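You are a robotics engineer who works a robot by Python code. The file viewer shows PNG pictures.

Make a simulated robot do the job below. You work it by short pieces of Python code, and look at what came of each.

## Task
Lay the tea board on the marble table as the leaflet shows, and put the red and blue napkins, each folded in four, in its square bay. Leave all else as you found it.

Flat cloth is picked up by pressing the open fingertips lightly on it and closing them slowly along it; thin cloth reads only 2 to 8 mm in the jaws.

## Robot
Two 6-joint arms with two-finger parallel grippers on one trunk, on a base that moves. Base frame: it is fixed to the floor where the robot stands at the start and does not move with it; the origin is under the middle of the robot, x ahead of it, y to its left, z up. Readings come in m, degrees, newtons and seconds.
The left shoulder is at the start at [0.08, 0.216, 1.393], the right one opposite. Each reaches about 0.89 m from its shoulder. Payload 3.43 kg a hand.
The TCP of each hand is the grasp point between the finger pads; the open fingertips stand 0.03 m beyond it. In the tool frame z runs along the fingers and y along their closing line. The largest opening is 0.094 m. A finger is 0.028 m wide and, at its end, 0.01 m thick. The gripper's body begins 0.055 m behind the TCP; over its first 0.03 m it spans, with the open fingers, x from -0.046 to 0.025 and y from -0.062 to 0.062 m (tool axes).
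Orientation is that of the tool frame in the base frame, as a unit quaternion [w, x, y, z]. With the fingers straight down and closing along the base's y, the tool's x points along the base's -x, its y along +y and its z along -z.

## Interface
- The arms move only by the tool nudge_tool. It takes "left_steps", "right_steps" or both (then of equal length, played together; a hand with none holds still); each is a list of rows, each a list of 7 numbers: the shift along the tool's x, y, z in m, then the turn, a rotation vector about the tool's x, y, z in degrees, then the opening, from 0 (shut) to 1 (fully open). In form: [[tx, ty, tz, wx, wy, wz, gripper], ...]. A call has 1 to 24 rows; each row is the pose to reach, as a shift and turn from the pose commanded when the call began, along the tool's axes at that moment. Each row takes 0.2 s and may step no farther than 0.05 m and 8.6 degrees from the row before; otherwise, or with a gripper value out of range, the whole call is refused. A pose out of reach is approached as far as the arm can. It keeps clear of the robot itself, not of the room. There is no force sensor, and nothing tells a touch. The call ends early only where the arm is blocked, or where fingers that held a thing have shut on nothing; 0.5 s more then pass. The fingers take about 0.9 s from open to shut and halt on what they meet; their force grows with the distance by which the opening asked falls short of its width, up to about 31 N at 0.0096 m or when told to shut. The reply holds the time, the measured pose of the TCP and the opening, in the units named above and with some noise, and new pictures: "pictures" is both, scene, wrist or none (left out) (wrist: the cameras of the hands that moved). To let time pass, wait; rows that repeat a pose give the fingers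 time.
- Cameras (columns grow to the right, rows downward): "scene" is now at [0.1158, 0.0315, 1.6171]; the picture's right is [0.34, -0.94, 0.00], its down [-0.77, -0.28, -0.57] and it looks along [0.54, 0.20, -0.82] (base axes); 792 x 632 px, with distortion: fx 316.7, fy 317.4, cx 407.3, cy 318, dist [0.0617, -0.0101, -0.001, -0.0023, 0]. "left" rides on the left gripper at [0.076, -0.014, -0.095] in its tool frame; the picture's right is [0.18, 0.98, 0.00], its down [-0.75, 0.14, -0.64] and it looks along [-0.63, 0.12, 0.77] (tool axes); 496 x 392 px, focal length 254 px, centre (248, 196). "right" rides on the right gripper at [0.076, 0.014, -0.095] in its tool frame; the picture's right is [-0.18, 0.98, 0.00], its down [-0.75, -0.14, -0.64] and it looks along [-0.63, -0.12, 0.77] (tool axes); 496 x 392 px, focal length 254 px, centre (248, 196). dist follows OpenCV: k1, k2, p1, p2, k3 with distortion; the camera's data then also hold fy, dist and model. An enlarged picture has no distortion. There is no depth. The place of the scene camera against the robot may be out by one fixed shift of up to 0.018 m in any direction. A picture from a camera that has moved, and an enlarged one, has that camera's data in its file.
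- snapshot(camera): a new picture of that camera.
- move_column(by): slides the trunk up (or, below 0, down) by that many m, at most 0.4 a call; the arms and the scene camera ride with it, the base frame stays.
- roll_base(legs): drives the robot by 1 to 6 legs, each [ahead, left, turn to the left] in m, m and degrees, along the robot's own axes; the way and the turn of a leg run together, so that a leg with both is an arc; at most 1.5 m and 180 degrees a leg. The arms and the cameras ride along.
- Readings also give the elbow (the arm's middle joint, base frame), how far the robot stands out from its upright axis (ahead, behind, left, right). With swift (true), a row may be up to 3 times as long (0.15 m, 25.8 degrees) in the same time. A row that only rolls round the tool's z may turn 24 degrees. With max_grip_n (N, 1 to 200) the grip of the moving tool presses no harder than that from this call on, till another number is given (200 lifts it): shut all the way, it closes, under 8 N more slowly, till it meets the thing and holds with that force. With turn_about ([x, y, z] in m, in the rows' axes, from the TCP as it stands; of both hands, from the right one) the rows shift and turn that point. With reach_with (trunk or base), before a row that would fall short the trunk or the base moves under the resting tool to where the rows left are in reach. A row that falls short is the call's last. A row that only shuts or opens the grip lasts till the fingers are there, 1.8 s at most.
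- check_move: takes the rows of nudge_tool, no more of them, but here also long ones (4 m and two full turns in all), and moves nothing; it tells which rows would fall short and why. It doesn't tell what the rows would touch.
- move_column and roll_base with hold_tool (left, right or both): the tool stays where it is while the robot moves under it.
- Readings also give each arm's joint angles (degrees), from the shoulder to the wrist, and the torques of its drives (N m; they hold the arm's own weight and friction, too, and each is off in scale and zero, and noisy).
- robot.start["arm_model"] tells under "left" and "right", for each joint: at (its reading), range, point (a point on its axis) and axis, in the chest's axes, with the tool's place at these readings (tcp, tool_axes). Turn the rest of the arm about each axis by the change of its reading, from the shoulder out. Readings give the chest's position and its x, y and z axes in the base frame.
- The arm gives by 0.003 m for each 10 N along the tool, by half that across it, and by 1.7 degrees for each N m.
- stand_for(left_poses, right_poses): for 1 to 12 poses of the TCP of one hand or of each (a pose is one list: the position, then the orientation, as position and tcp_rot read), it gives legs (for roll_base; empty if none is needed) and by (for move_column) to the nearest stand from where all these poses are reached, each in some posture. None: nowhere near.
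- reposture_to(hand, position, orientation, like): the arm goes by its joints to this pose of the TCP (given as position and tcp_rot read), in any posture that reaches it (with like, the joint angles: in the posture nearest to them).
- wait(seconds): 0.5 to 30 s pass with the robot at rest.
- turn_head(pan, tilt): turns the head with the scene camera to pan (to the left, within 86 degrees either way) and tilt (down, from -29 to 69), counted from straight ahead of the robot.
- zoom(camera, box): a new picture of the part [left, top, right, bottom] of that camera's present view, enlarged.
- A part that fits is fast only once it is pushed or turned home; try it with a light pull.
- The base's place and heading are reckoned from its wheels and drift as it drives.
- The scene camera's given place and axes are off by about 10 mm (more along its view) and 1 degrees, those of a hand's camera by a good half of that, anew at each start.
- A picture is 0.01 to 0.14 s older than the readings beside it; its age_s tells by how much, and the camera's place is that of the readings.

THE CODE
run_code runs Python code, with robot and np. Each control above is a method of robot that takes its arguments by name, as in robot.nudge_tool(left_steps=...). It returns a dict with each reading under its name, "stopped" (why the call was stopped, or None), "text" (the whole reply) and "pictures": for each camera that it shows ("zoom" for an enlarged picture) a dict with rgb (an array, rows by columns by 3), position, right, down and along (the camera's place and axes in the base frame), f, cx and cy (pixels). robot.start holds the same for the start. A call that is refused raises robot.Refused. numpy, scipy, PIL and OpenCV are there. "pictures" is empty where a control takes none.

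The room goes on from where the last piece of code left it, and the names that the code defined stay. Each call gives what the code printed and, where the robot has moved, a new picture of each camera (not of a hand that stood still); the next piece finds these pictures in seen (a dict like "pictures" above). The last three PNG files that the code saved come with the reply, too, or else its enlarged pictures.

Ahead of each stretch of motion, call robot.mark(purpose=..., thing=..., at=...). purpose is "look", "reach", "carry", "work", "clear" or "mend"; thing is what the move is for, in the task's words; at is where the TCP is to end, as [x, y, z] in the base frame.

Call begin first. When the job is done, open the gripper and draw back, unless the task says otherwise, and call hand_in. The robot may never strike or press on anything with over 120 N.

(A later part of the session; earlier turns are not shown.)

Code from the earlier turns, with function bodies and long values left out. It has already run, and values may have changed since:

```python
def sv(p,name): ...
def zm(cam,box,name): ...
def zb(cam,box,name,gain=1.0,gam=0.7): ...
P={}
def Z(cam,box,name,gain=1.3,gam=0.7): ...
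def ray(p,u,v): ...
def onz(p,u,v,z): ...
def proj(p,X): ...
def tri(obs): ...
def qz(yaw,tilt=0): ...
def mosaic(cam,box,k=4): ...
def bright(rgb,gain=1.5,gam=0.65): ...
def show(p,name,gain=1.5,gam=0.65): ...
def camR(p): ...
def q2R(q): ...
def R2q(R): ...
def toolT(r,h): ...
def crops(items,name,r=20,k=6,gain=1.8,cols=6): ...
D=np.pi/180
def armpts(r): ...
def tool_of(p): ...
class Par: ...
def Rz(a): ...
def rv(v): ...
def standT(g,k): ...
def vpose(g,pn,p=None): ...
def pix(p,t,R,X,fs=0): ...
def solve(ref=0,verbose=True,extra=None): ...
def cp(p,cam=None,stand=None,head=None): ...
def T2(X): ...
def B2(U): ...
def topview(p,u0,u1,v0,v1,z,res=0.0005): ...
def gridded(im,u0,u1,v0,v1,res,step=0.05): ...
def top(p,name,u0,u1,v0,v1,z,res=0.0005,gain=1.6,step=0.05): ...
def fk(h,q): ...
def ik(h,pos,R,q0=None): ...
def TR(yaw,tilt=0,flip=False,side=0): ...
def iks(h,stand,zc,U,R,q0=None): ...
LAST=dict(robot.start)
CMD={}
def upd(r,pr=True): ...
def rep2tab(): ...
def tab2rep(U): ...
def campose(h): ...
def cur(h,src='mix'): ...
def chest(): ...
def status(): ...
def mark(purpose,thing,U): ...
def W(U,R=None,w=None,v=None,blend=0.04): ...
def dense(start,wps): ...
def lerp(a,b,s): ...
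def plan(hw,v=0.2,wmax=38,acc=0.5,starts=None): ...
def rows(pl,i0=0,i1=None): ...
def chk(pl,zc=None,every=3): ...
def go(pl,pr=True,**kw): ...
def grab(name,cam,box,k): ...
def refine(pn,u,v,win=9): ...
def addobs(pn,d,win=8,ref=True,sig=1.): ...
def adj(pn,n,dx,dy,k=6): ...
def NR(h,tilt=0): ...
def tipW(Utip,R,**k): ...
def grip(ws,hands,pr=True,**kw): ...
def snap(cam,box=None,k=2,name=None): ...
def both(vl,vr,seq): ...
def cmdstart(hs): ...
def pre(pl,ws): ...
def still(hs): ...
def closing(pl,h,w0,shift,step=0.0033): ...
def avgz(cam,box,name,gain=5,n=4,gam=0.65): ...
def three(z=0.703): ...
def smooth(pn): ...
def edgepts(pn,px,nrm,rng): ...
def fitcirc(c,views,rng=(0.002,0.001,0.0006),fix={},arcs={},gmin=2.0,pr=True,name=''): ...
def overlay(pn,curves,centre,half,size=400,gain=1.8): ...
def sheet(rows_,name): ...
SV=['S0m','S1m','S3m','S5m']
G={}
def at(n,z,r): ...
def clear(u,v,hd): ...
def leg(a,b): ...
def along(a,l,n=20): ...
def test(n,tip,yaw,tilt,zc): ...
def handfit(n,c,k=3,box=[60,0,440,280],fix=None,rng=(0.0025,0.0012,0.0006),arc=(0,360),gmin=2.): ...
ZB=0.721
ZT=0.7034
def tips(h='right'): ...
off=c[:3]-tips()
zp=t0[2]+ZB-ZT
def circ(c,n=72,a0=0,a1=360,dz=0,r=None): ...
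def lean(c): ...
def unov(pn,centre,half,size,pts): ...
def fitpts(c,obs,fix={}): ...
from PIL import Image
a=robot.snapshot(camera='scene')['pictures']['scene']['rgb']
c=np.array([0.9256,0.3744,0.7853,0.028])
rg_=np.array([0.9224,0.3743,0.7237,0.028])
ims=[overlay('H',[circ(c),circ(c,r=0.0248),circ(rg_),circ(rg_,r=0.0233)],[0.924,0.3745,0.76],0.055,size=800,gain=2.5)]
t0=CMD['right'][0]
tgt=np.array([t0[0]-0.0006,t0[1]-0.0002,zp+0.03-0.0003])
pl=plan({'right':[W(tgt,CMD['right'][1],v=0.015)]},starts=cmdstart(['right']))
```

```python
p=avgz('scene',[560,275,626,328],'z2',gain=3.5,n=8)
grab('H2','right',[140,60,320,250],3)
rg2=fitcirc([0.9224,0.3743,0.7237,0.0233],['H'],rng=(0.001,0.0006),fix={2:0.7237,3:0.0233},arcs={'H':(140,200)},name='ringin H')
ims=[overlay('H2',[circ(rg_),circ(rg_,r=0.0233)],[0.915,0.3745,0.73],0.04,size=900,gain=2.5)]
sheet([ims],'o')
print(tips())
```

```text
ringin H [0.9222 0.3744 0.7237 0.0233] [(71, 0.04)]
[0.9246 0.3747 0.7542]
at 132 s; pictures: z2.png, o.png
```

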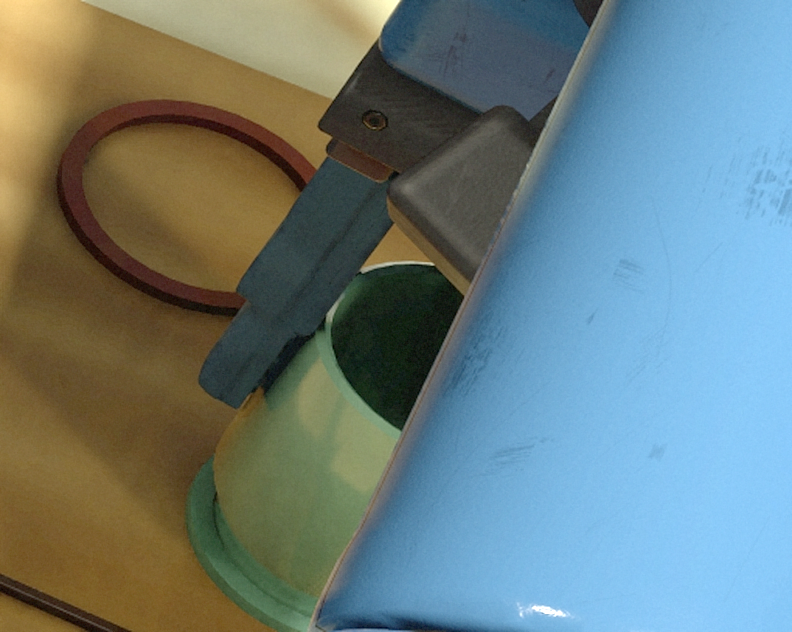

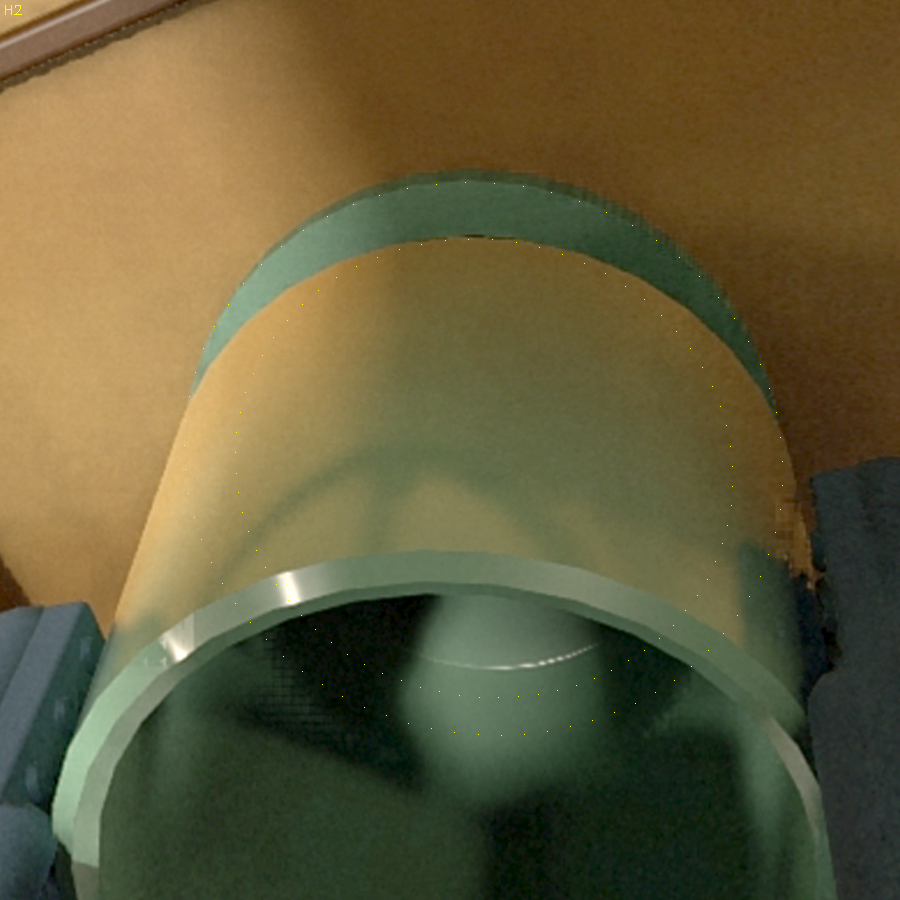

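```python
import os,glob
fs=sorted(glob.glob('*.png'),key=os.path.getmtime); print(fs[-25:])
print([(k,v.get('cam'),v['rgb'].shape[:2]) for k,v in P.items()])
p=avgz('scene',[570,298,603,328],'z2',gain=4,n=16)
```

```text
['S0m.png', 'R0m.png', 'L0m.png', 'e1.png', 'S1m.png', 'R1m.png', 'S1f.png', 'L1g.png', 'L1f.png', 'R2m.png', 'L2m.png', 'R3m.png', 'L3m.png', 'S3m.png', 'c.png', 'S6f.png', 't1.png', 'a.png', 'b.png', 'c1.png', 'h.png', 's.png', 'z1.png', 'z2.png', 'o.png']
[('r0', None, (392, 496)), ('l0', None, (392, 496)), ('l1', None, (392, 496)), ('s3', None, (632, 792)), ('floor', None, (632, 792)), ('lh', None, (632, 792)), ('rh', None, (632, 792)), ('lbin', None, (392, 496)), ('sbin', 'scene', (632, 792)), ('fl_l', None, (632, 792)), ('fl_r', None, (632, 792)), ('S0m', 'scene', (1160, 1508)), ('R0m', 'right', (944, 1484)), ('L0m', 'left', (893, 1483)), ('e1', None, (392, 496)), ('S1m', 'scene', (1411, 1506)), ('R1m', 'right', (893, 1483)), ('L1m', 'left', (842, 1069)), ('S1f', 'scene', (1101, 1431)), ('L1f', 'left', (598, 990)), ('L1g', 'left', (599, 691)), ('R2m', 'right', (918, 1483)), ('L2m', 'left', (918, 1483)), ('R3m', 'right', (918, 1483)), ('L3m', 'left', (918, 1483)), ('S3m', 'scene', (1126, 1436)), ('a', 'right', (392, 496)), ('b', 'left', (392, 496)), ('c', 'scene', (632, 792)), ('tmp', 'right', (843, 1483)), ('R4m', 'right', (918, 1483)), ('L4m', 'left', (918, 1483)), ('S5m', 'scene', (1202, 1381)), ('S6f', 'scene', (1016, 1395)), ('S7m', 'scene', (1070, 1406)), ('R7m', 'right', (893, 1483)), ('S8f', 'scene', (1016, 1289)), ('R8m', 'right', (893, 1483)), ('S8m', 'scene', (1206, 1821)), ('S9m', 'scene', (1198, 1309)), ('H', 'right', (674, 763)), ('S', 'scene', (631, 791)), ('z1', 'right', (392, 496)), ('z2', 'scene', (632, 792)), ('H2', 'right', (674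, 763))]
at 132 s; pictures: z2.png
```

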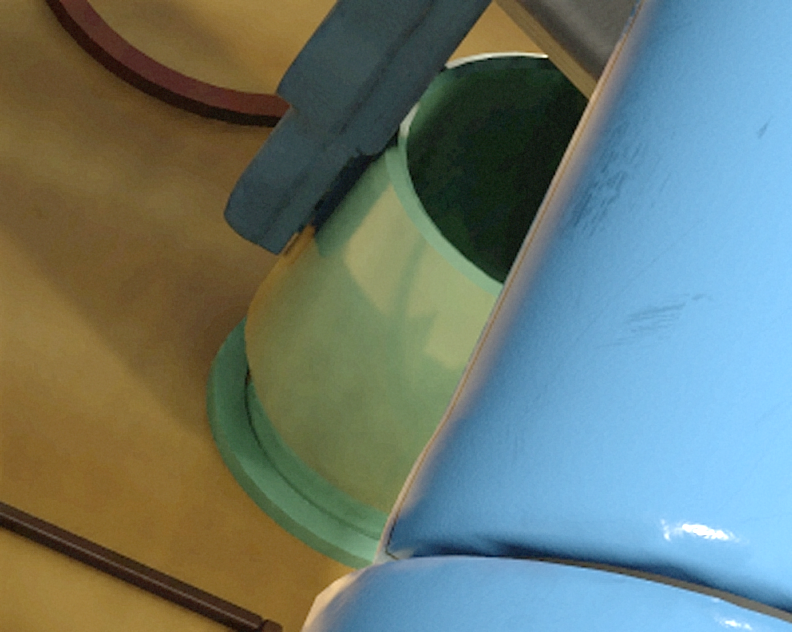

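View /tmp/none.png

```text
The path /tmp/none.png does not exist. Please provide a valid path.
```

```python
print(os.getcwd())
ims=[overlay(v,[circ(G['green']),circ([G['green'][0],G['green'][1],ZT,0.0215])],[0.9148,0.0604,0.735],0.05,size=400,gain=2.2) for v in ['S0m','S1m','S3m','S5m','R1m','R3m','R4m','R7m','R8m']]
sheet([ims[:3],ims[3:6],ims[6:]],'o')
for n in ['a','b']:
    im=Image.open(n+'.png'); print(n,im.size)
ia=Image.open('a.png').convert('RGB'); ib=Image.open('b.png').convert('RGB'); ic=Image.open('c1.png').convert('RGB')
Wd=max(ia.width,ib.width,ic.width); S_=Image.new('RGB',(Wd,ia.height+ib.height+ic.height)); S_.paste(ia,(0,0)); S_.paste(ib,(0,ia.height)); S_.paste(ic,(0,ia.height+ib.height)); S_.save('old.png')
```

```text
/workdir/runs/start0
a (1289, 1016)
b (1309, 1198)
at 132 s; pictures: o.png
```

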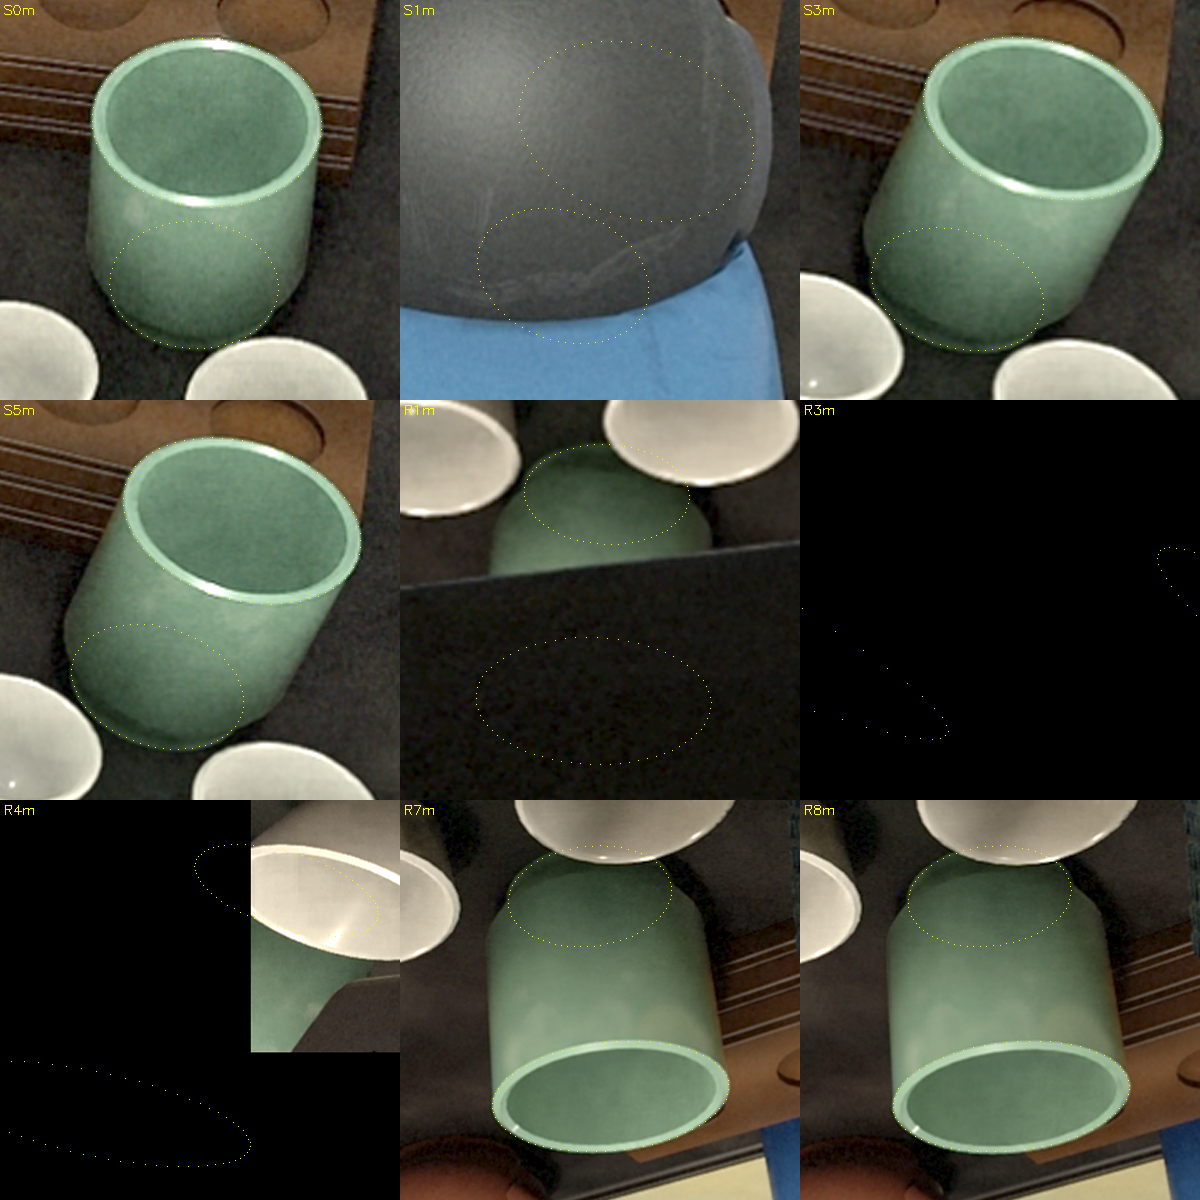

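```python
p=avgz('scene',[560,280,620,328],'Z3',gain=3.5,n=16)
P['Z3']['rgb']=P['Z3']['rgb'].astype(np.float32)
rgS=np.array([0.9238,0.3745,0.7237,0.028]); rR=G['ringR'].copy()
rim=np.array([0.9238,0.3745,0.7837,0.028])
ims=[overlay('Z3',[circ(rgS),circ(rgS,r=0.0233),circ(rim),circ(rim,r=0.0248),circ(rR),circ(rR,r=0.0264)],[0.93,0.39,0.75],0.07,size=1000,gain=3.5)]
sheet([ims],'o')
```

```text
at 132 s; pictures: Z3.png, o.png
```

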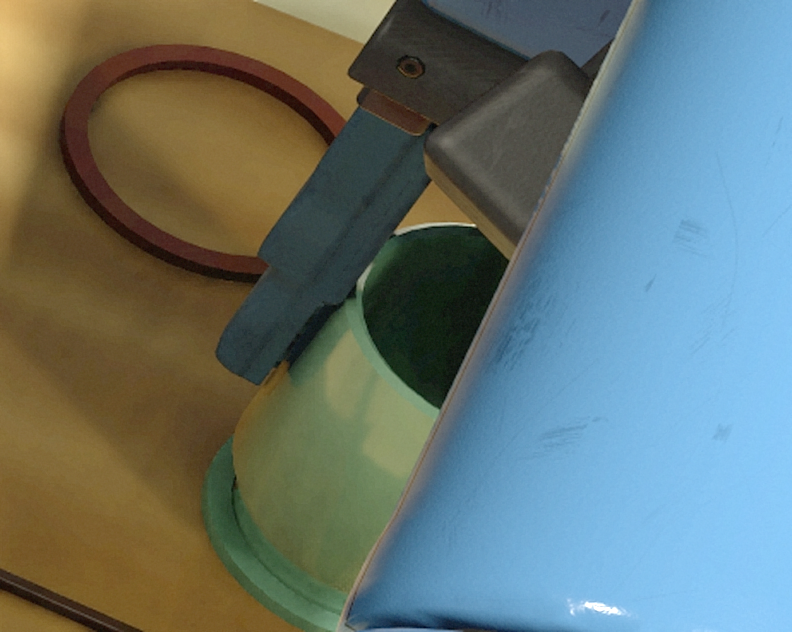

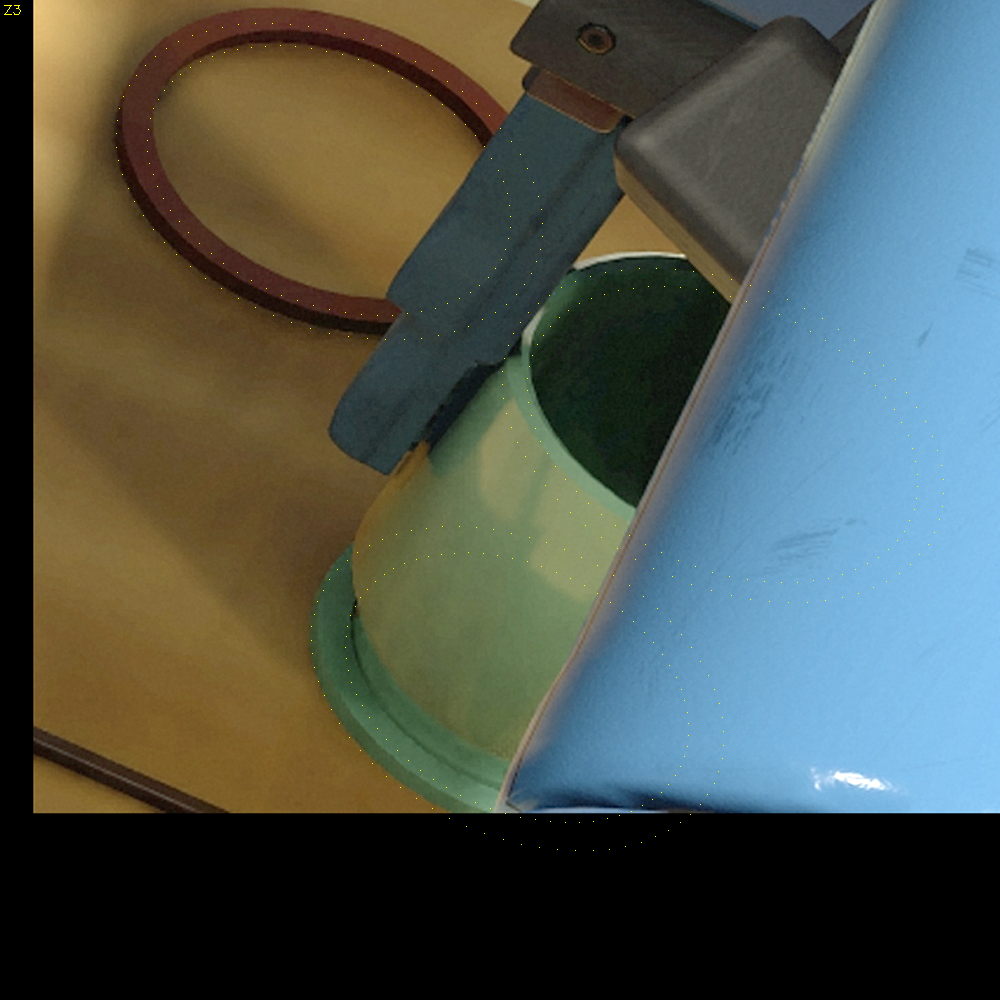

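```python
def autofit(c,pn,arcs,z,r,rng=(0.0012,0.0006),name=''):
    return fitcirc(c,[pn],rng=rng,fix={2:z,3:r},arcs={pn:arcs},name=name,gmin=1.0)
uv=lambda pts:unov('Z3',[0.93,0.39,0.75],0.07,1000,pts)
c1=fitpts([0.9258,0.3745,0.7237,0.0233],[('Z3',uv([(356,615),(357,655),(372,690),(400,727),(440,760),(490,785)]),{})],fix={2:0.7237,3:0.0233})
c1=autofit(c1,'Z3',(100,185),0.7237,0.0233,rng=(0.0006,),name='ring in S')
c2=autofit([1.0072,0.422,0.7237,0.031],'Z3',(-20,60),0.7237,0.031,name='ringR far S')
c3=autofit([1.0072,0.422,0.7237,0.0264],'Z3',(90,200),0.7237,0.0264,name='ringR in near S')
for z in (0.781,0.7837):
    c4=fitpts([0.926,0.3745,z,0.0248],[('Z3',uv([(531,360),(535,400),(555,440),(590,478),(630,505),(600,266),(640,258),(680,258)]),{})],fix={2:z,3:0.0248})
    c4=autofit(c4,'Z3',(85,170),z,0.0248,rng=(0.0006,),name='rim in S')
    c5=fitcirc([0.923+(0.7837-z)*0.77,0.3745,z,0.0248],['H2'],rng=(0.0015,0.0007),fix={2:z},name='rim in H2',gmin=1.)
    c6=fitcirc([0.923+(0.7837-z)*0.77,0.3745,z,0.028],['H2'],rng=(0.0015,0.0007),fix={2:z},name='rim out H2',gmin=1.)
c7=autofit([0.9224,0.3743,0.7237,0.028],'H2',(120,220),0.7237,0.028,name='ring out H2')
ims=[overlay('Z3',[circ(c1),circ(c1,r=0.028),circ(c4),circ(c4,r=0.028),circ(c3),circ(c3,r=0.031)],[0.93,0.39,0.75],0.07,size=800,gain=3.5),overlay('H2',[circ(c5),circ(c6),circ(c7)],[0.924,0.3745,0.76],0.055,size=800,gain=2.5)]
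sheet([ims],'o')
```

```text
[0.9276 0.3742 0.7237 0.0233]  rms 0.09
ring in S [0.9273 0.374  0.7237 0.0233] [(67, 0.12)]
ringR far S [1.0078 0.4221 0.7237 0.031 ] [(72, 0.03)]
ringR in near S [1.0079 0.4221 0.7237 0.0264] [(70, 0.02)]
[0.9316 0.3751 0.781  0.0248]  rms 0.27
rim in S [0.9316 0.3748 0.781  0.0248] [(70, 0.03)]
rim in H2 [0.9259 0.3742 0.781  0.0254] [(56, 0.09)]
rim out H2 [0.9242 0.3745 0.781  0.0269] [(59, 0.11)]
[0.9288 0.3757 0.7837 0.0248]  rms 0.25
rim in S [0.9288 0.3754 0.7837 0.0248] [(70, 0.03)]
rim in H2 [0.9232 0.3746 0.7837 0.0252] [(65, 0.15)]
rim out H2 [0.9223 0.375  0.7837 0.0263] [(61, 0.2)]
ring out H2 [0.9223 0.3744 0.7237 0.028 ] [(61, 0.03)]
at 132 s; pictures: o.png
```

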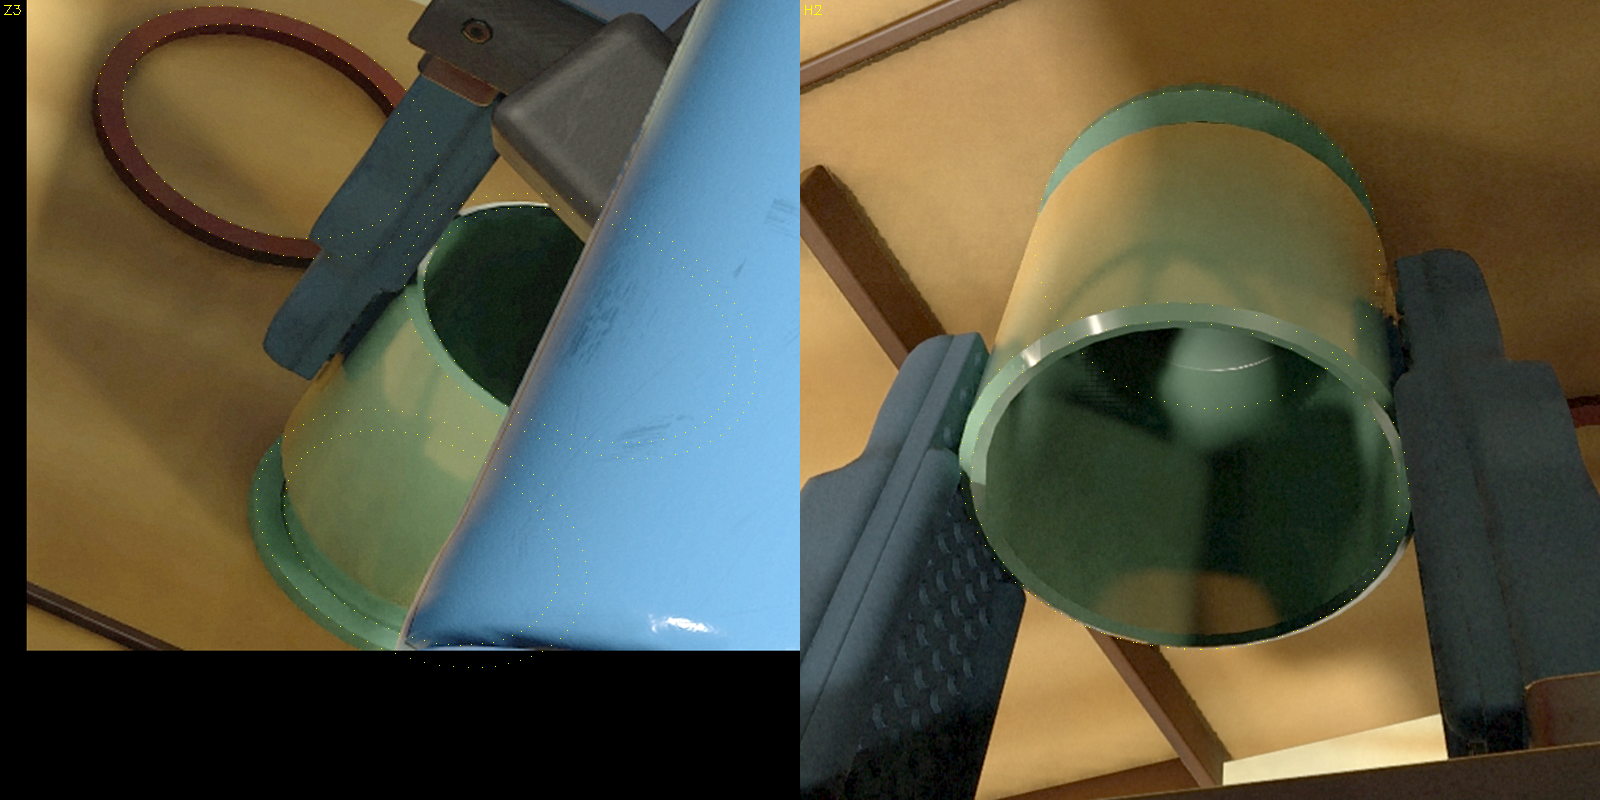

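```python
def sil(pn,c,prof,n=240):
    """silhouette (convex hull) of a body of revolution; c=(u,v,z_ref,_,lean_u,lean_v), prof=[(dz,r)]"""
    p=cp(pn); px=np.vstack([proj(p,circ(c,n,dz=dz,r=r)) for dz,r in prof])
    from scipy.spatial import ConvexHull
    return px[ConvexHull(px).vertices]
def ovs(pn,curves,centre,half,size=500,gain=2.2,polys=()):
    im=overlay(pn,curves,centre,half,size,gain); p=cp(pn); X=B2(centre); u,v=proj(p,X)[0]; sc=p['f']/((X-p['position'])@p['along']); k=size/(2*half*sc)
    for h in polys:
        q=(h-[u,v])*k+size/2; q=np.vstack([q,q[:1]]); L=np.r_[0,np.cumsum(np.linalg.norm(np.diff(q,axis=0),axis=1))]
        for s in np.arange(0,L[-1],7):
            x,y=np.interp(s,L,q[:,0]),np.interp(s,L,q[:,1])
            if 0<=x<size-1 and 0<=y<size-1: im[int(round(y)),int(round(x))]=(255,0,255)
    return im
cg=np.array([0.9148,0.0604,0.7034,0.028])
ims=[ovs(v,[circ(cg,dz=0,r=0.0215),circ(cg,dz=0.015,r=0.028),circ(cg,dz=0.06,r=0.028)],[0.9148,0.0604,0.725],0.042,size=700,gain=3.2) for v in ['S0m','S5m','R7m','R1m']]
sheet([ims[:2],ims[2:]],'o')
```

```text
at 132 s; pictures: o.png
```

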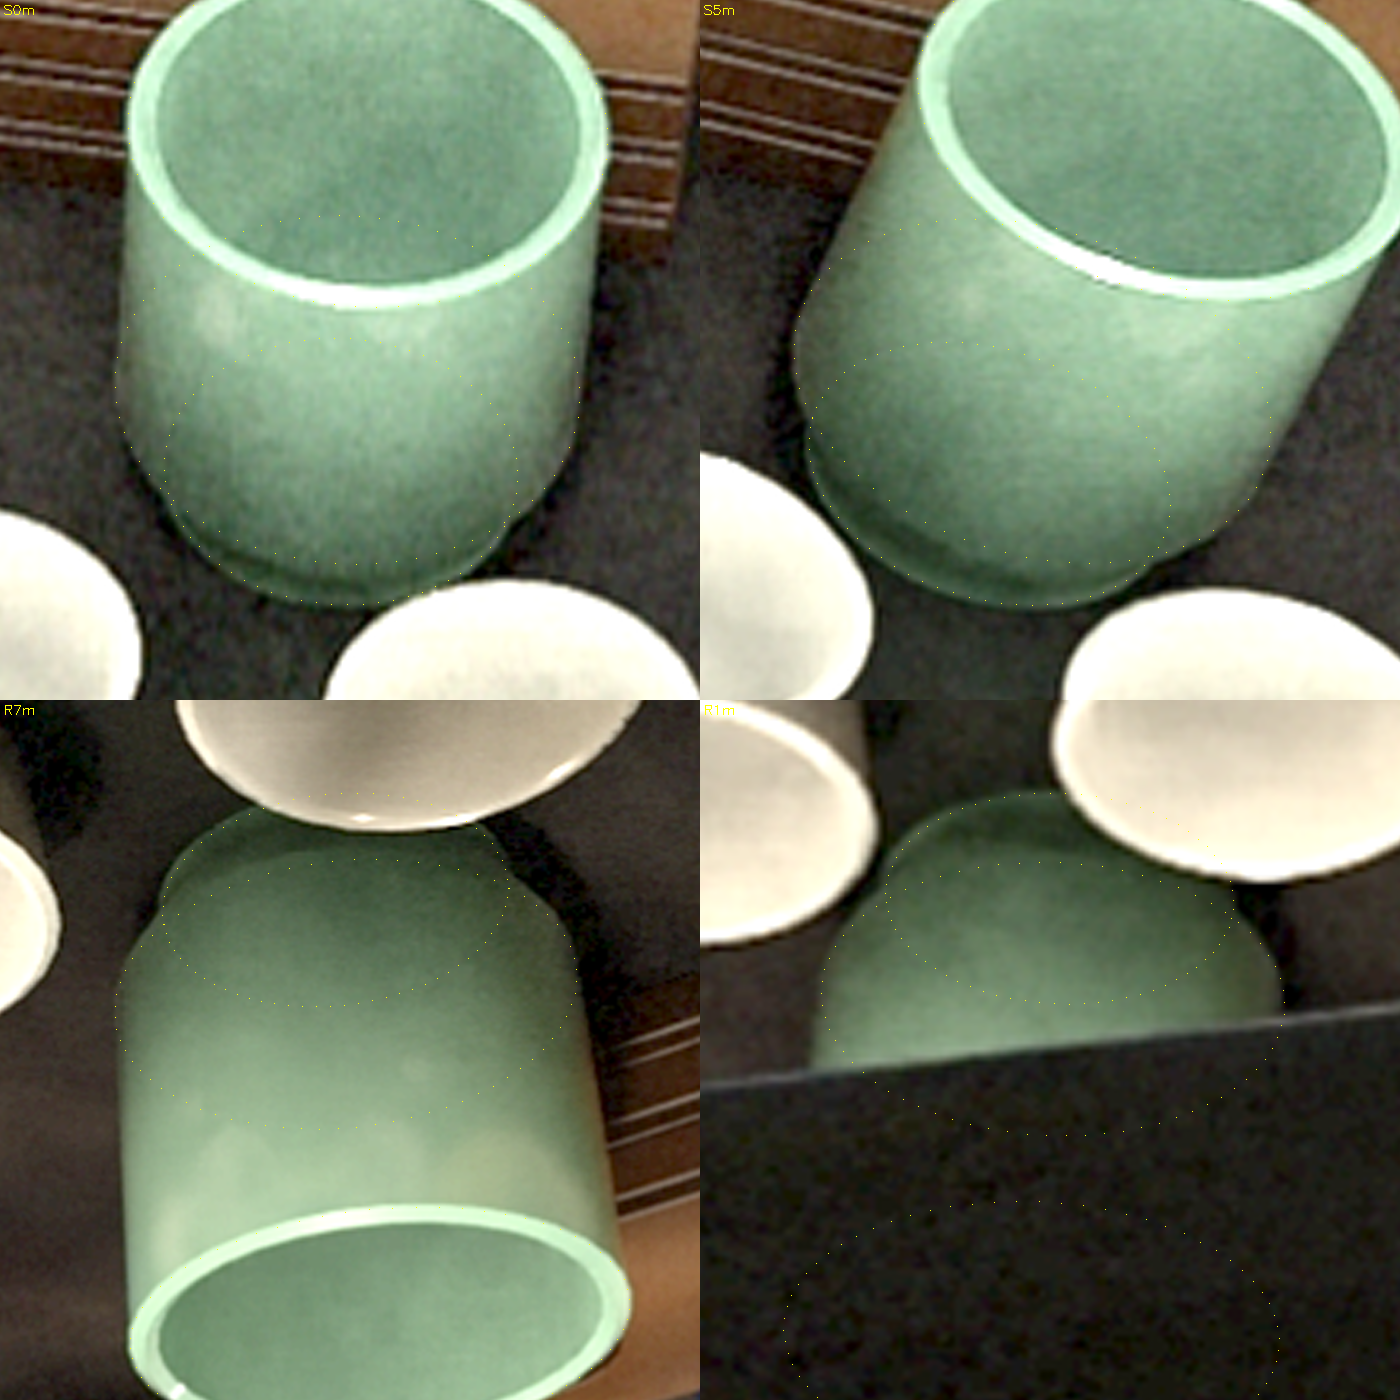

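```python
def boxpts(x0,x1,y0,y1,z0,z1,s=0.004):
    ax=[np.linspace(a,b,max(2,int(np.ceil(abs(b-a)/s))+1)) for a,b in ((x0,x1),(y0,y1),(z0,z1))]
    g_=np.stack(np.meshgrid(*ax,indexing='ij'),-1); m=np.zeros(g_.shape[:3],bool); m[[0,-1]]=True; m[:,[0,-1]]=True; m[:,:,[0,-1]]=True
    return g_[m]
_sp=np.random.RandomState(0).randn(300,3); _sp/=np.linalg.norm(_sp,axis=1)[:,None]
BODY=np.vstack([boxpts(-0.046,0.025,-0.062,0.062,-0.085,-0.055,0.006),boxpts(-0.046,0.04,-0.05,0.05,-0.2,-0.085,0.012)])
CAMB=np.array([0.085,0.014,-0.107])+0.03*_sp
FING=np.vstack([boxpts(-0.0137,0.0137,0,0.0105,0.012,0.03,0.0025),boxpts(-0.0137,0.0137,0,0.017,-0.055,0.012,0.003)])
def handpts(w): 
    a=FING+[0,w/2,0]; return dict(fp=a,fm=a*[1,-1,1],body=BODY,cam=CAMB)
def sdf(o,X):
    if o[0]=='c':
        _,u,v,r,z0,z1=o; d=np.c_[np.hypot(X[:,0]-u,X[:,1]-v)-r,np.abs(X[:,2]-(z0+z1)/2)-(z1-z0)/2]
    else:
        _,u0,u1,v0,v1,z0,z1=o; d=np.abs(X-[(u0+u1)/2,(v0+v1)/2,(z0+z1)/2])-[(u1-u0)/2,(v1-v0)/2,(z1-z0)/2]
    return np.linalg.norm(np.maximum(d,0),axis=1)+np.minimum(d.max(1),0)
def cylpts(r,z0,z1):
    a=np.arange(0,360,8)*D; return np.vstack([np.c_[r*np.cos(a),r*np.sin(a),np.full(len(a),z)] for z in np.linspace(z0,z1,max(2,int((z1-z0)/0.005)+1))])
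def clr(pl,skip=(),held=None,lim=0.02,dz=0,sub=4,h='right'):
    """least clearance of hand (and held points, in tool frame) to each obstacle along a plan"""
    path=[pl['start'][h]]+pl['path'][h] if isinstance(pl,dict) else pl; best={}
    for i in range(max(1,len(path)-1)):
        for s in np.linspace(0,1,sub+1):
            t,R_,w=lerp(path[i],path[min(i+1,len(path)-1)],s); parts=handpts(w)
            if held is not None: parts['held']=held
            for pn,X in parts.items():
                Y=X@R_.T+t+[0,0,dz]
                for n,o in OB.items():
                    if n in skip: continue
                    d=sdf(o,Y).min()
                    if d<best.get((n,pn),(9,))[0]: best[(n,pn)]=(d,i+s)
    print('  clear:',[(k[0],k[1],round(v[0]*1000,1),v[1]) for k,v in sorted(best.items(),key=lambda kv:kv[1][0]) if v[0]<lim])
top(cp('S0m'),'t1',0.78,1.15,-0.2,0.2,0.715,res=0.0004,gain=2.2,step=0.05);
top(cp('S5m'),'t2',0.78,1.15,-0.2,0.2,0.715,res=0.0004,gain=2.2,step=0.05);
```

```text
at 132 s; pictures: t1.png, t2.png
```

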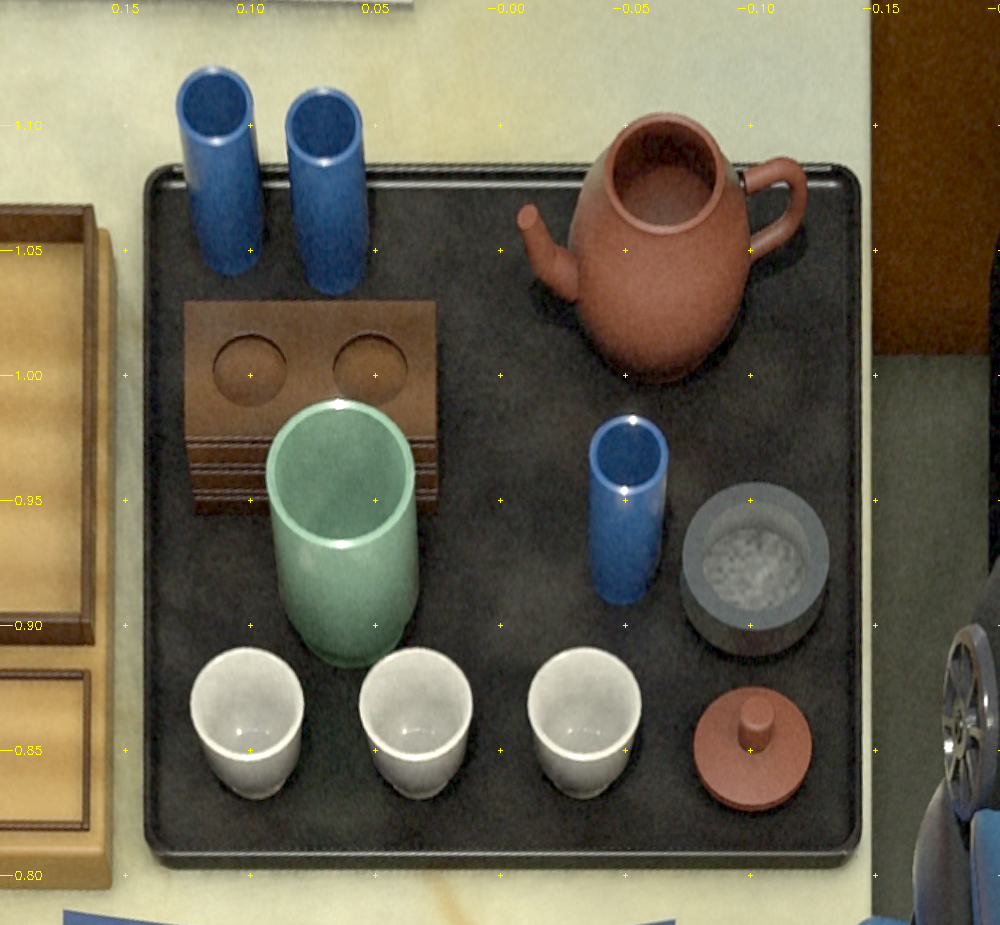

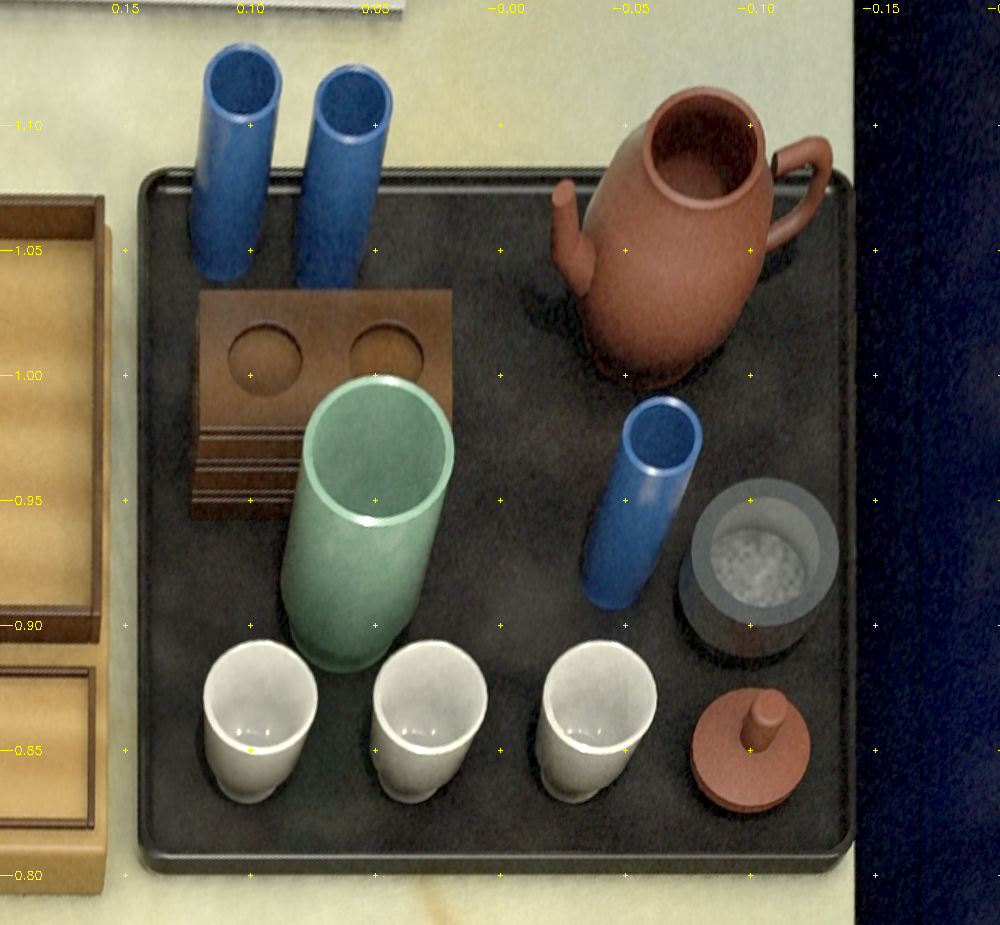

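```python
cpot=np.array([1.0335,-0.0626,0.7034,0.036])
prof=[(0,0.025),(0.008,0.031),(0.018,0.0352),(0.027,0.036),(0.038,0.0335),(0.048,0.028),(0.0556,0.0229)]
ims=[ovs(v,[circ(cpot,dz=0,r=0.025),circ(cpot,dz=0.027,r=0.036),circ(cpot,dz=0.0556,r=0.0229)],[1.0335,-0.0626,0.732],0.065,size=700,gain=3,polys=[sil(v,cpot,prof)]) for v in ['S0m','S5m','R7m','L3m']]
sheet([ims[:2],ims[2:]],'o')
```

```text
at 132 s; pictures: o.png
```

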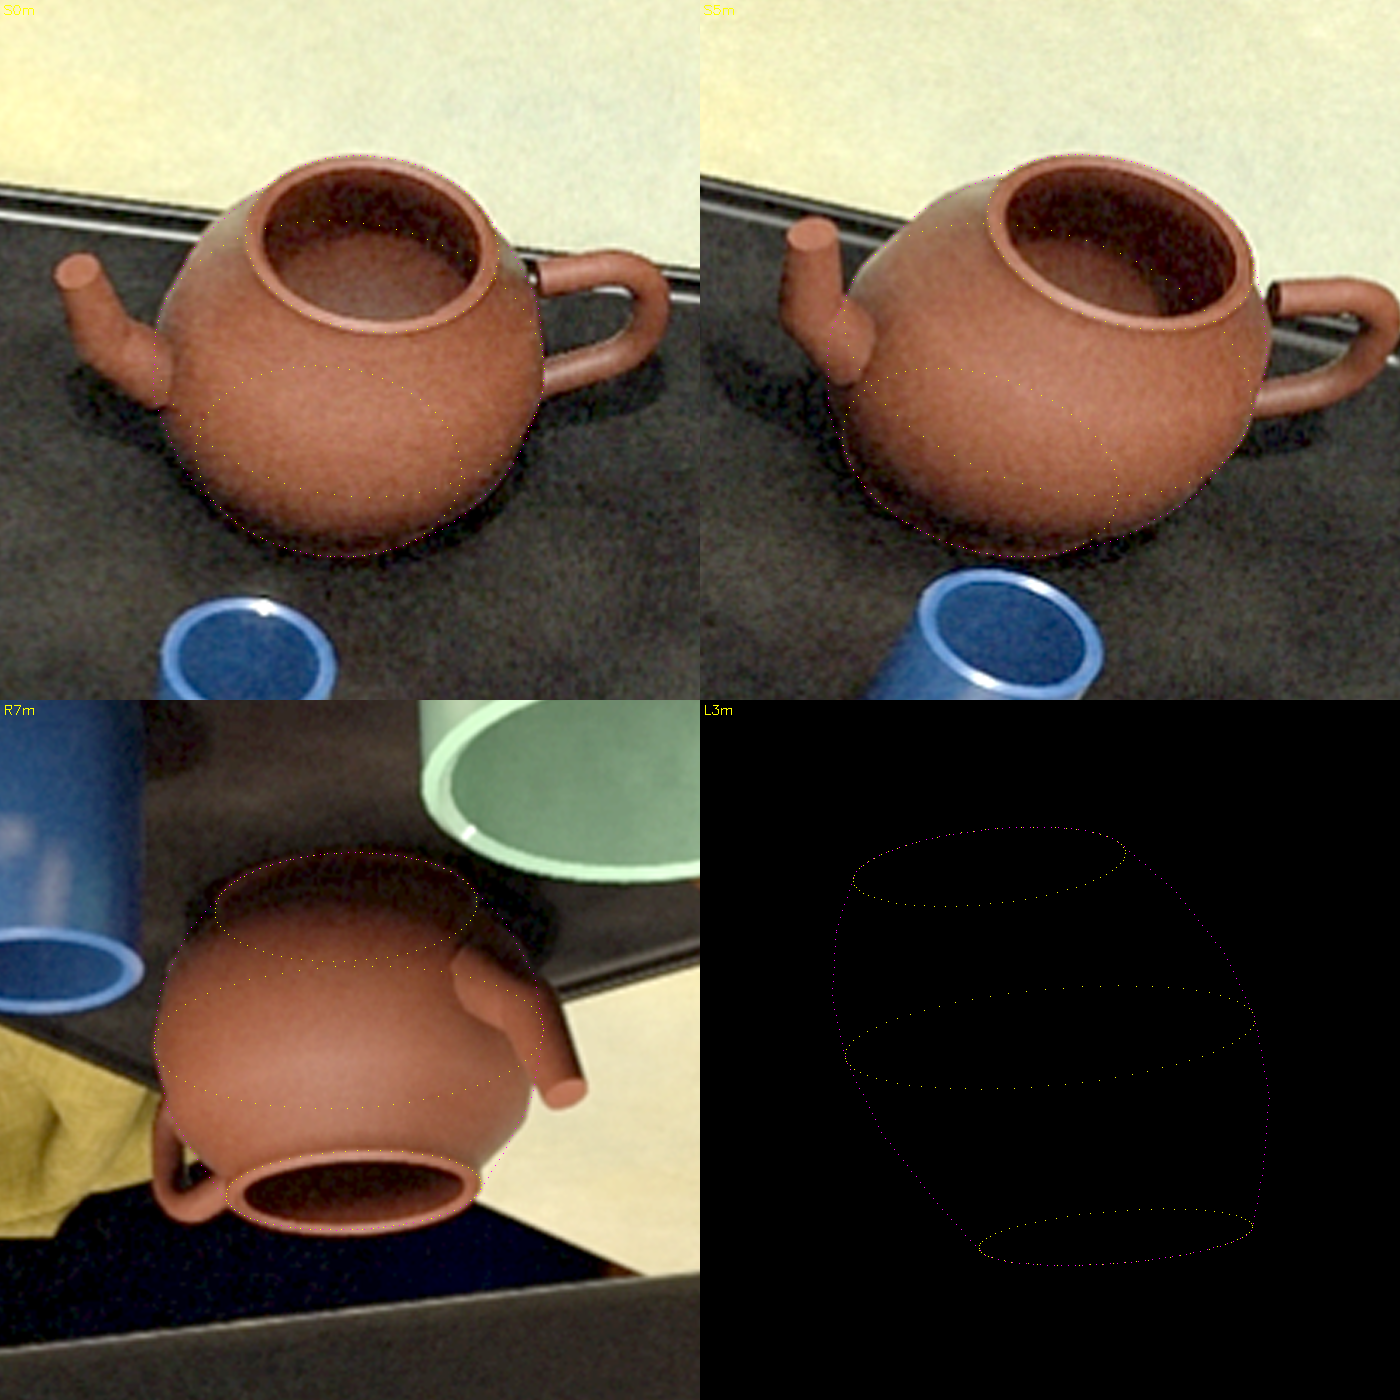

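```python
OB=dict(table=('b',0.51,1.6,-0.15,0.5,0.66,0.6987),trayfloor=('b',0.811,1.088,-0.143,0.141,0.69,ZT),
 trayN=('b',0.811,0.817,-0.143,0.141,0.69,0.712),trayF=('b',1.082,1.089,-0.143,0.141,0.69,0.712),trayL=('b',0.811,1.088,0.135,0.142,0.69,0.712),trayR=('b',0.811,1.088,-0.144,-0.137,0.69,0.712),
 board=('b',0.806,1.055,0.157,0.49,0.69,ZB),bayN=('b',0.886,0.891,0.16,0.323,0.7,0.734),bayF=('b',1.045,1.05,0.16,0.323,0.7,0.734),bayL=('b',0.886,1.05,0.318,0.323,0.7,0.734),bayR=('b',0.886,1.05,0.16,0.165,0.7,0.734),
 leaflet=('b',1.145,1.3,0.03,0.5,0.69,1.0),stack=('b',0.954,1.008,0.0256,0.1236,0.7,0.736),
 green=('c',0.9238,0.3745,0.028,ZB,0.782),pot=('c',1.0335,-0.0626,0.036,ZT,0.759),spout=('c',1.020,-0.015,0.010,0.715,0.759),handle=('c',1.046,-0.107,0.013,0.72,0.755),
 lid=('c',0.8532,-0.1012,0.0236,ZT,0.7132),knob=('c',0.8532,-0.1012,0.007,ZT,0.730),strainer=('c',0.9185,-0.1011,0.029,ZT,0.7251),
 b1=('c',1.0645,0.1095,0.015,ZT,0.7535),b2=('c',1.0565,0.0678,0.015,ZT,0.7535),b3=('c',0.9316,-0.0492,0.015,ZT,0.7535),
 w1=('c',0.853,0.0991,0.0221,ZT,0.7334),w2=('c',0.853,0.033,0.0221,ZT,0.7334),w3=('c',0.8531,-0.0331,0.0221,ZT,0.7334))
Rp=TR(-45,35); cen=np.array([1.0335,-0.0626,0.7305]); tipP=cen+0.017*Rp[:,2]; print(tipP)
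clr([(tipP-0.03*Rp[:,2]+d,Rp,0.092) for d in (np.array([0,0,0.15]),np.zeros(3))],sub=20)
clr([(tipP-0.03*Rp[:,2]+d,Rp,0.092) for d in (-0.045*Rp[:,2],np.zeros(3))],sub=20)
c_,hd=chest(); F_=(c_[0],c_[1],hd)
def ikq(tip,R,zc,q0=None):
    return iks('right',F_,zc,np.array(tip)-0.03*R[:,2],R,q0 if q0 is not None else LAST['right_joint angles'])
for zc in (1.06,1.08,1.10):
  for d in (0,0.04,0.07): print(zc,d,ikq(tipP+[0,0,d],Rp,zc))
Rq=TR(-60.8,35); cq=np.array([1.0042,0.422,0.7305+ZB-ZT]); tipQ=cq+0.017*Rq[:,2]
for zc in (1.06,1.10,1.14):
  for d in (0,0.06): print('place',zc,d,ikq(tipQ+[0,0,d],Rq,zc))
clr([(tipQ-0.03*Rq[:,2]+d,Rq,0.085) for d in (np.array([0,0,0.1]),np.zeros(3))],sub=20)
print(robot.start['arm_model']['right'])
```

```text
[ 1.0404 -0.0695  0.7166]
  clear: [('trayF', 'fp', np.float64(4.5), np.float64(1.0)), ('trayfloor', 'fp', np.float64(5.3), np.float64(1.0)), ('trayfloor', 'fm', np.float64(5.3), np.float64(1.0)), ('pot', 'fm', np.float64(10.0), np.float64(0.8500000000000001)), ('pot', 'fp', np.float64(10.0), np.float64(0.8500000000000001)), ('table', 'fp', np.float64(10.0), np.float64(1.0)), ('table', 'fm', np.float64(10.0), np.float64(1.0)), ('spout', 'fp', np.float64(12.7), np.float64(1.0)), ('spout', 'body', np.float64(14.4), np.float64(1.0)), ('stack', 'cam', np.float64(15.2), np.float64(1.0)), ('handle', 'fm', np.float64(17.3), np.float64(0.8)), ('b3', 'body', np.float64(19.7), np.float64(1.0))]
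  clear: [('trayF', 'fp', np.float64(4.5), np.float64(1.0)), ('trayfloor', 'fp', np.float64(5.3), np.float64(1.0)), ('trayfloor', 'fm', np.float64(5.3), np.float64(1.0)), ('pot', 'fm', np.float64(10.0), np.float64(1.0)), ('pot', 'fp', np.float64(10.0), np.float64(1.0)), ('table', 'fp', np.float64(10.0), np.float64(1.0)), ('table', 'fm', np.float64(10.0), np.float64(1.0)), ('spout', 'fp', np.float64(12.6), np.float64(0.5)), ('spout', 'body', np.float64(14.4), np.float64(1.0)), ('stack', 'cam', np.float64(15.2), np.float64(1.0)), ('handle', 'fm', np.float64(17.3), np.float64(1.0)), ('b3', 'body', np.float64(19.7), np.float64(1.0))]
1.06 0 (array([ 78.,  63.,   0.,  30.,  -9., -59.,  15.]), np.float64(0.0), array([0.675, 0.196, 0.93 ]))
1.06 0.04 (array([ 78.,  63.,   0.,  37.,  -8., -66.,  14.]), np.float64(0.0), array([0.675, 0.196, 0.93 ]))
1.06 0.07 (array([ 78.,  64.,   0.,  40.,  -8., -70.,  13.]), np.float64(0.0), array([0.677, 0.194, 0.936]))
1.08 0 (array([ 78.,  65.,   0.,  23.,  -9., -54.,  16.]), np.float64(0.0), array([0.678, 0.194, 0.959]))
1.08 0.04 (array([ 78.,  63.,   0.,  34.,  -8., -63.,  14.]), np.float64(0.0), array([0.674, 0.196, 0.948]))
1.08 0.07 (array([ 78.,  63.,   0.,  38.,  -8., -67.,  14.]), np.float64(0.0), array([0.675, 0.195, 0.951]))
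1.1 0 (array([ 78.,  68.,   0.,  13., -10., -46.,  18.]), np.float64(0.002), array([0.683, 0.191, 0.998]))
1.1 0.04 (array([ 78.,  63.,   0.,  30.,  -9., -59.,  15.]), np.float64(0.0), array([0.675, 0.196, 0.97 ]))
1.1 0.07 (array([ 78.,  63.,   0.,  36.,  -8., -64.,  14.]), np.float64(0.0), array([0.675, 0.196, 0.969]))
place 1.06 0 (array([  31.,   43.,    0.,   73.,  -35., -104.,   64.]), np.float64(0.0), array([0.652, 0.45 , 0.822]))
place 1.06 0.06 (array([  31.,   47.,    0.,   76.,  -36., -110.,   59.]), np.float64(0.0), array([0.668, 0.455, 0.842]))
place 1.1 0 (array([ 31.,  41.,   0.,  69., -34., -99.,  67.]), np.float64(0.0), array([0.644, 0.448, 0.852]))
place 1.1 0.06 (array([  31.,   44.,    0.,   74.,  -35., -106.,   63.]), np.float64(0.0), array([0.657, 0.452, 0.868]))
place 1.14 0 (array([ 31.,  40.,   0.,  64., -34., -94.,  71.]), np.float64(0.0), array([0.638, 0.446, 0.885]))
place 1.14 0.06 (array([  31.,   42.,    0.,   71.,  -35., -101.,   66.]), np.float64(0.0), array([0.648, 0.449, 0.896]))
  clear: [('board', 'fp', np.float64(5.3), np.float64(1.0)), ('board', 'fm', np.float64(5.3), np.float64(1.0)), ('green', 'fm', np.float64(5.9), np.float64(0.75))]
{'at': [-20.45, 21.58, 0.0, 88.2, 0.02, -109.79, 20.43], 'range': [[-107.0, 107.0], [-66.0, 124.0], [0.0, 0.0], [2.0, 147.0], [-164.0, 164.0], [-115.0, 115.0], [-172.0, 172.0]], 'point': [[0.0797, -0.2157, 0.1021], [0.0797, -0.2157, 0.0002], [0.1172, -0.2017, -0.1009], [0.237, -0.1571, -0.3232], [0.3383, -0.1193, -0.3236], [0.5287, -0.0483, -0.2505], [0.5287, -0.0483, -0.3205]], 'axis': [[0.0002, 0.0, -1.0], [0.3493, -0.937, 0.0], [0.0, 0.0, 0.0], [0.3493, -0.937, 0.0], [0.8816, 0.3287, 0.3386], [0.3494, -0.937, -0.0003], [-0.0001, 0.0002, -1.0]], 'slides': [False, False, False, False, False, False,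 False], 'tcp': [0.5287, -0.0483, -0.4555], 'tool_axes': [[-1.0, -0.0003, 0.0001], [-0.0003, 1.0, 0.0002], [-0.0001, 0.0002, -1.0]]}
at 132 s; pictures: none, as the robot has not moved
```

```python
t0,R0=CMD['right']; dzc=1.075-chest()[0][2]
preP=tipP-0.05*Rp[:,2]
pl1=plan({'right':[W(t0+[0,0,0.003],R0,w=0.068,v=0.03,blend=0.001),W(t0+[0,0,0.008],R0,w=0.08,v=0.03,blend=0.004),W(t0+[0,0,0.06],R0,w=0.085,v=0.15,blend=0.025),tipW(preP-[0,0,dzc],Rp,w=0.092,v=0.28)]},starts=cmdstart(['right']))
for t,R_,w in pl1['path']['right']: print((t+0.03*R_[:,2]).round(4),round(w,4))
clr(pl1); chk(pl1)
```

```text
[0.9243 0.3742 0.7518] 0.0152
[0.9243 0.3742 0.7526] 0.0332
[0.9243 0.3742 0.7534] 0.0512
[0.9243 0.3742 0.7548] 0.0691
[0.9243 0.3742 0.7651] 0.0806
[0.9244 0.3738 0.7927] 0.0832
[0.9321 0.3415 0.8158] 0.0855
[0.9451 0.2862 0.8237] 0.0865
[0.9581 0.2305 0.8319] 0.0874
[0.9709 0.1747 0.8402] 0.0883
[0.9835 0.1187 0.8488] 0.0892
[0.996  0.0628 0.8575] 0.0902
[1.0066 0.0139 0.8652] 0.091
[ 1.0141 -0.0211  0.8708] 0.0915
[ 1.0183 -0.0408  0.874 ] 0.0919
[ 1.0201 -0.0492  0.8753] 0.092
  clear: [('green', 'fp', np.float64(-27.3), np.float64(0.0)), ('green', 'fm', np.float64(-27.3), np.float64(0.0))]
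right 16 rows
   2 [0.924 0.374 0.783] [46, 33, 0, 78, 0, -111, 10] 0.0 elbow [0.615 0.376 0.909]
   5 [0.924 0.374 0.823] [46, 34, 0, 82, 0, -115, 10] 0.0077 elbow [0.622 0.376 0.915]
   6 [0.931 0.342 0.846] [49, 35, 0, 84, -1, -115, 9] 0.0114 elbow [0.626 0.364 0.918]
   8 [0.953 0.234 0.861] [59, 38, 0, 83, -5, -110, 7] 0.0 elbow [0.633 0.322 0.93 ]
   11 [0.986 0.071 0.884] [71, 45, 0, 71, -7, -91, 9] 0.0 elbow [0.644 0.257 0.964]
   14 [ 1.006 -0.029  0.899] [77, 54, 0, 54, -8, -74, 13] 0.0 elbow [0.655 0.215 1.007]
   15 [ 1.008 -0.037  0.9  ] [78, 54, 0, 52, -8, -73, 13] 0.0 elbow [0.657 0.211 1.013]
right hand would fall short: row 6, 7, 8 (row 6: joint 5 at its end (1 is at the shoulder); short by 0.014 m and 0.0 degrees; another posture of the arm reaches the last pose; with reach_with the robot looks for a place from which the rows are in reach)
at 132 s; pictures: scene
```

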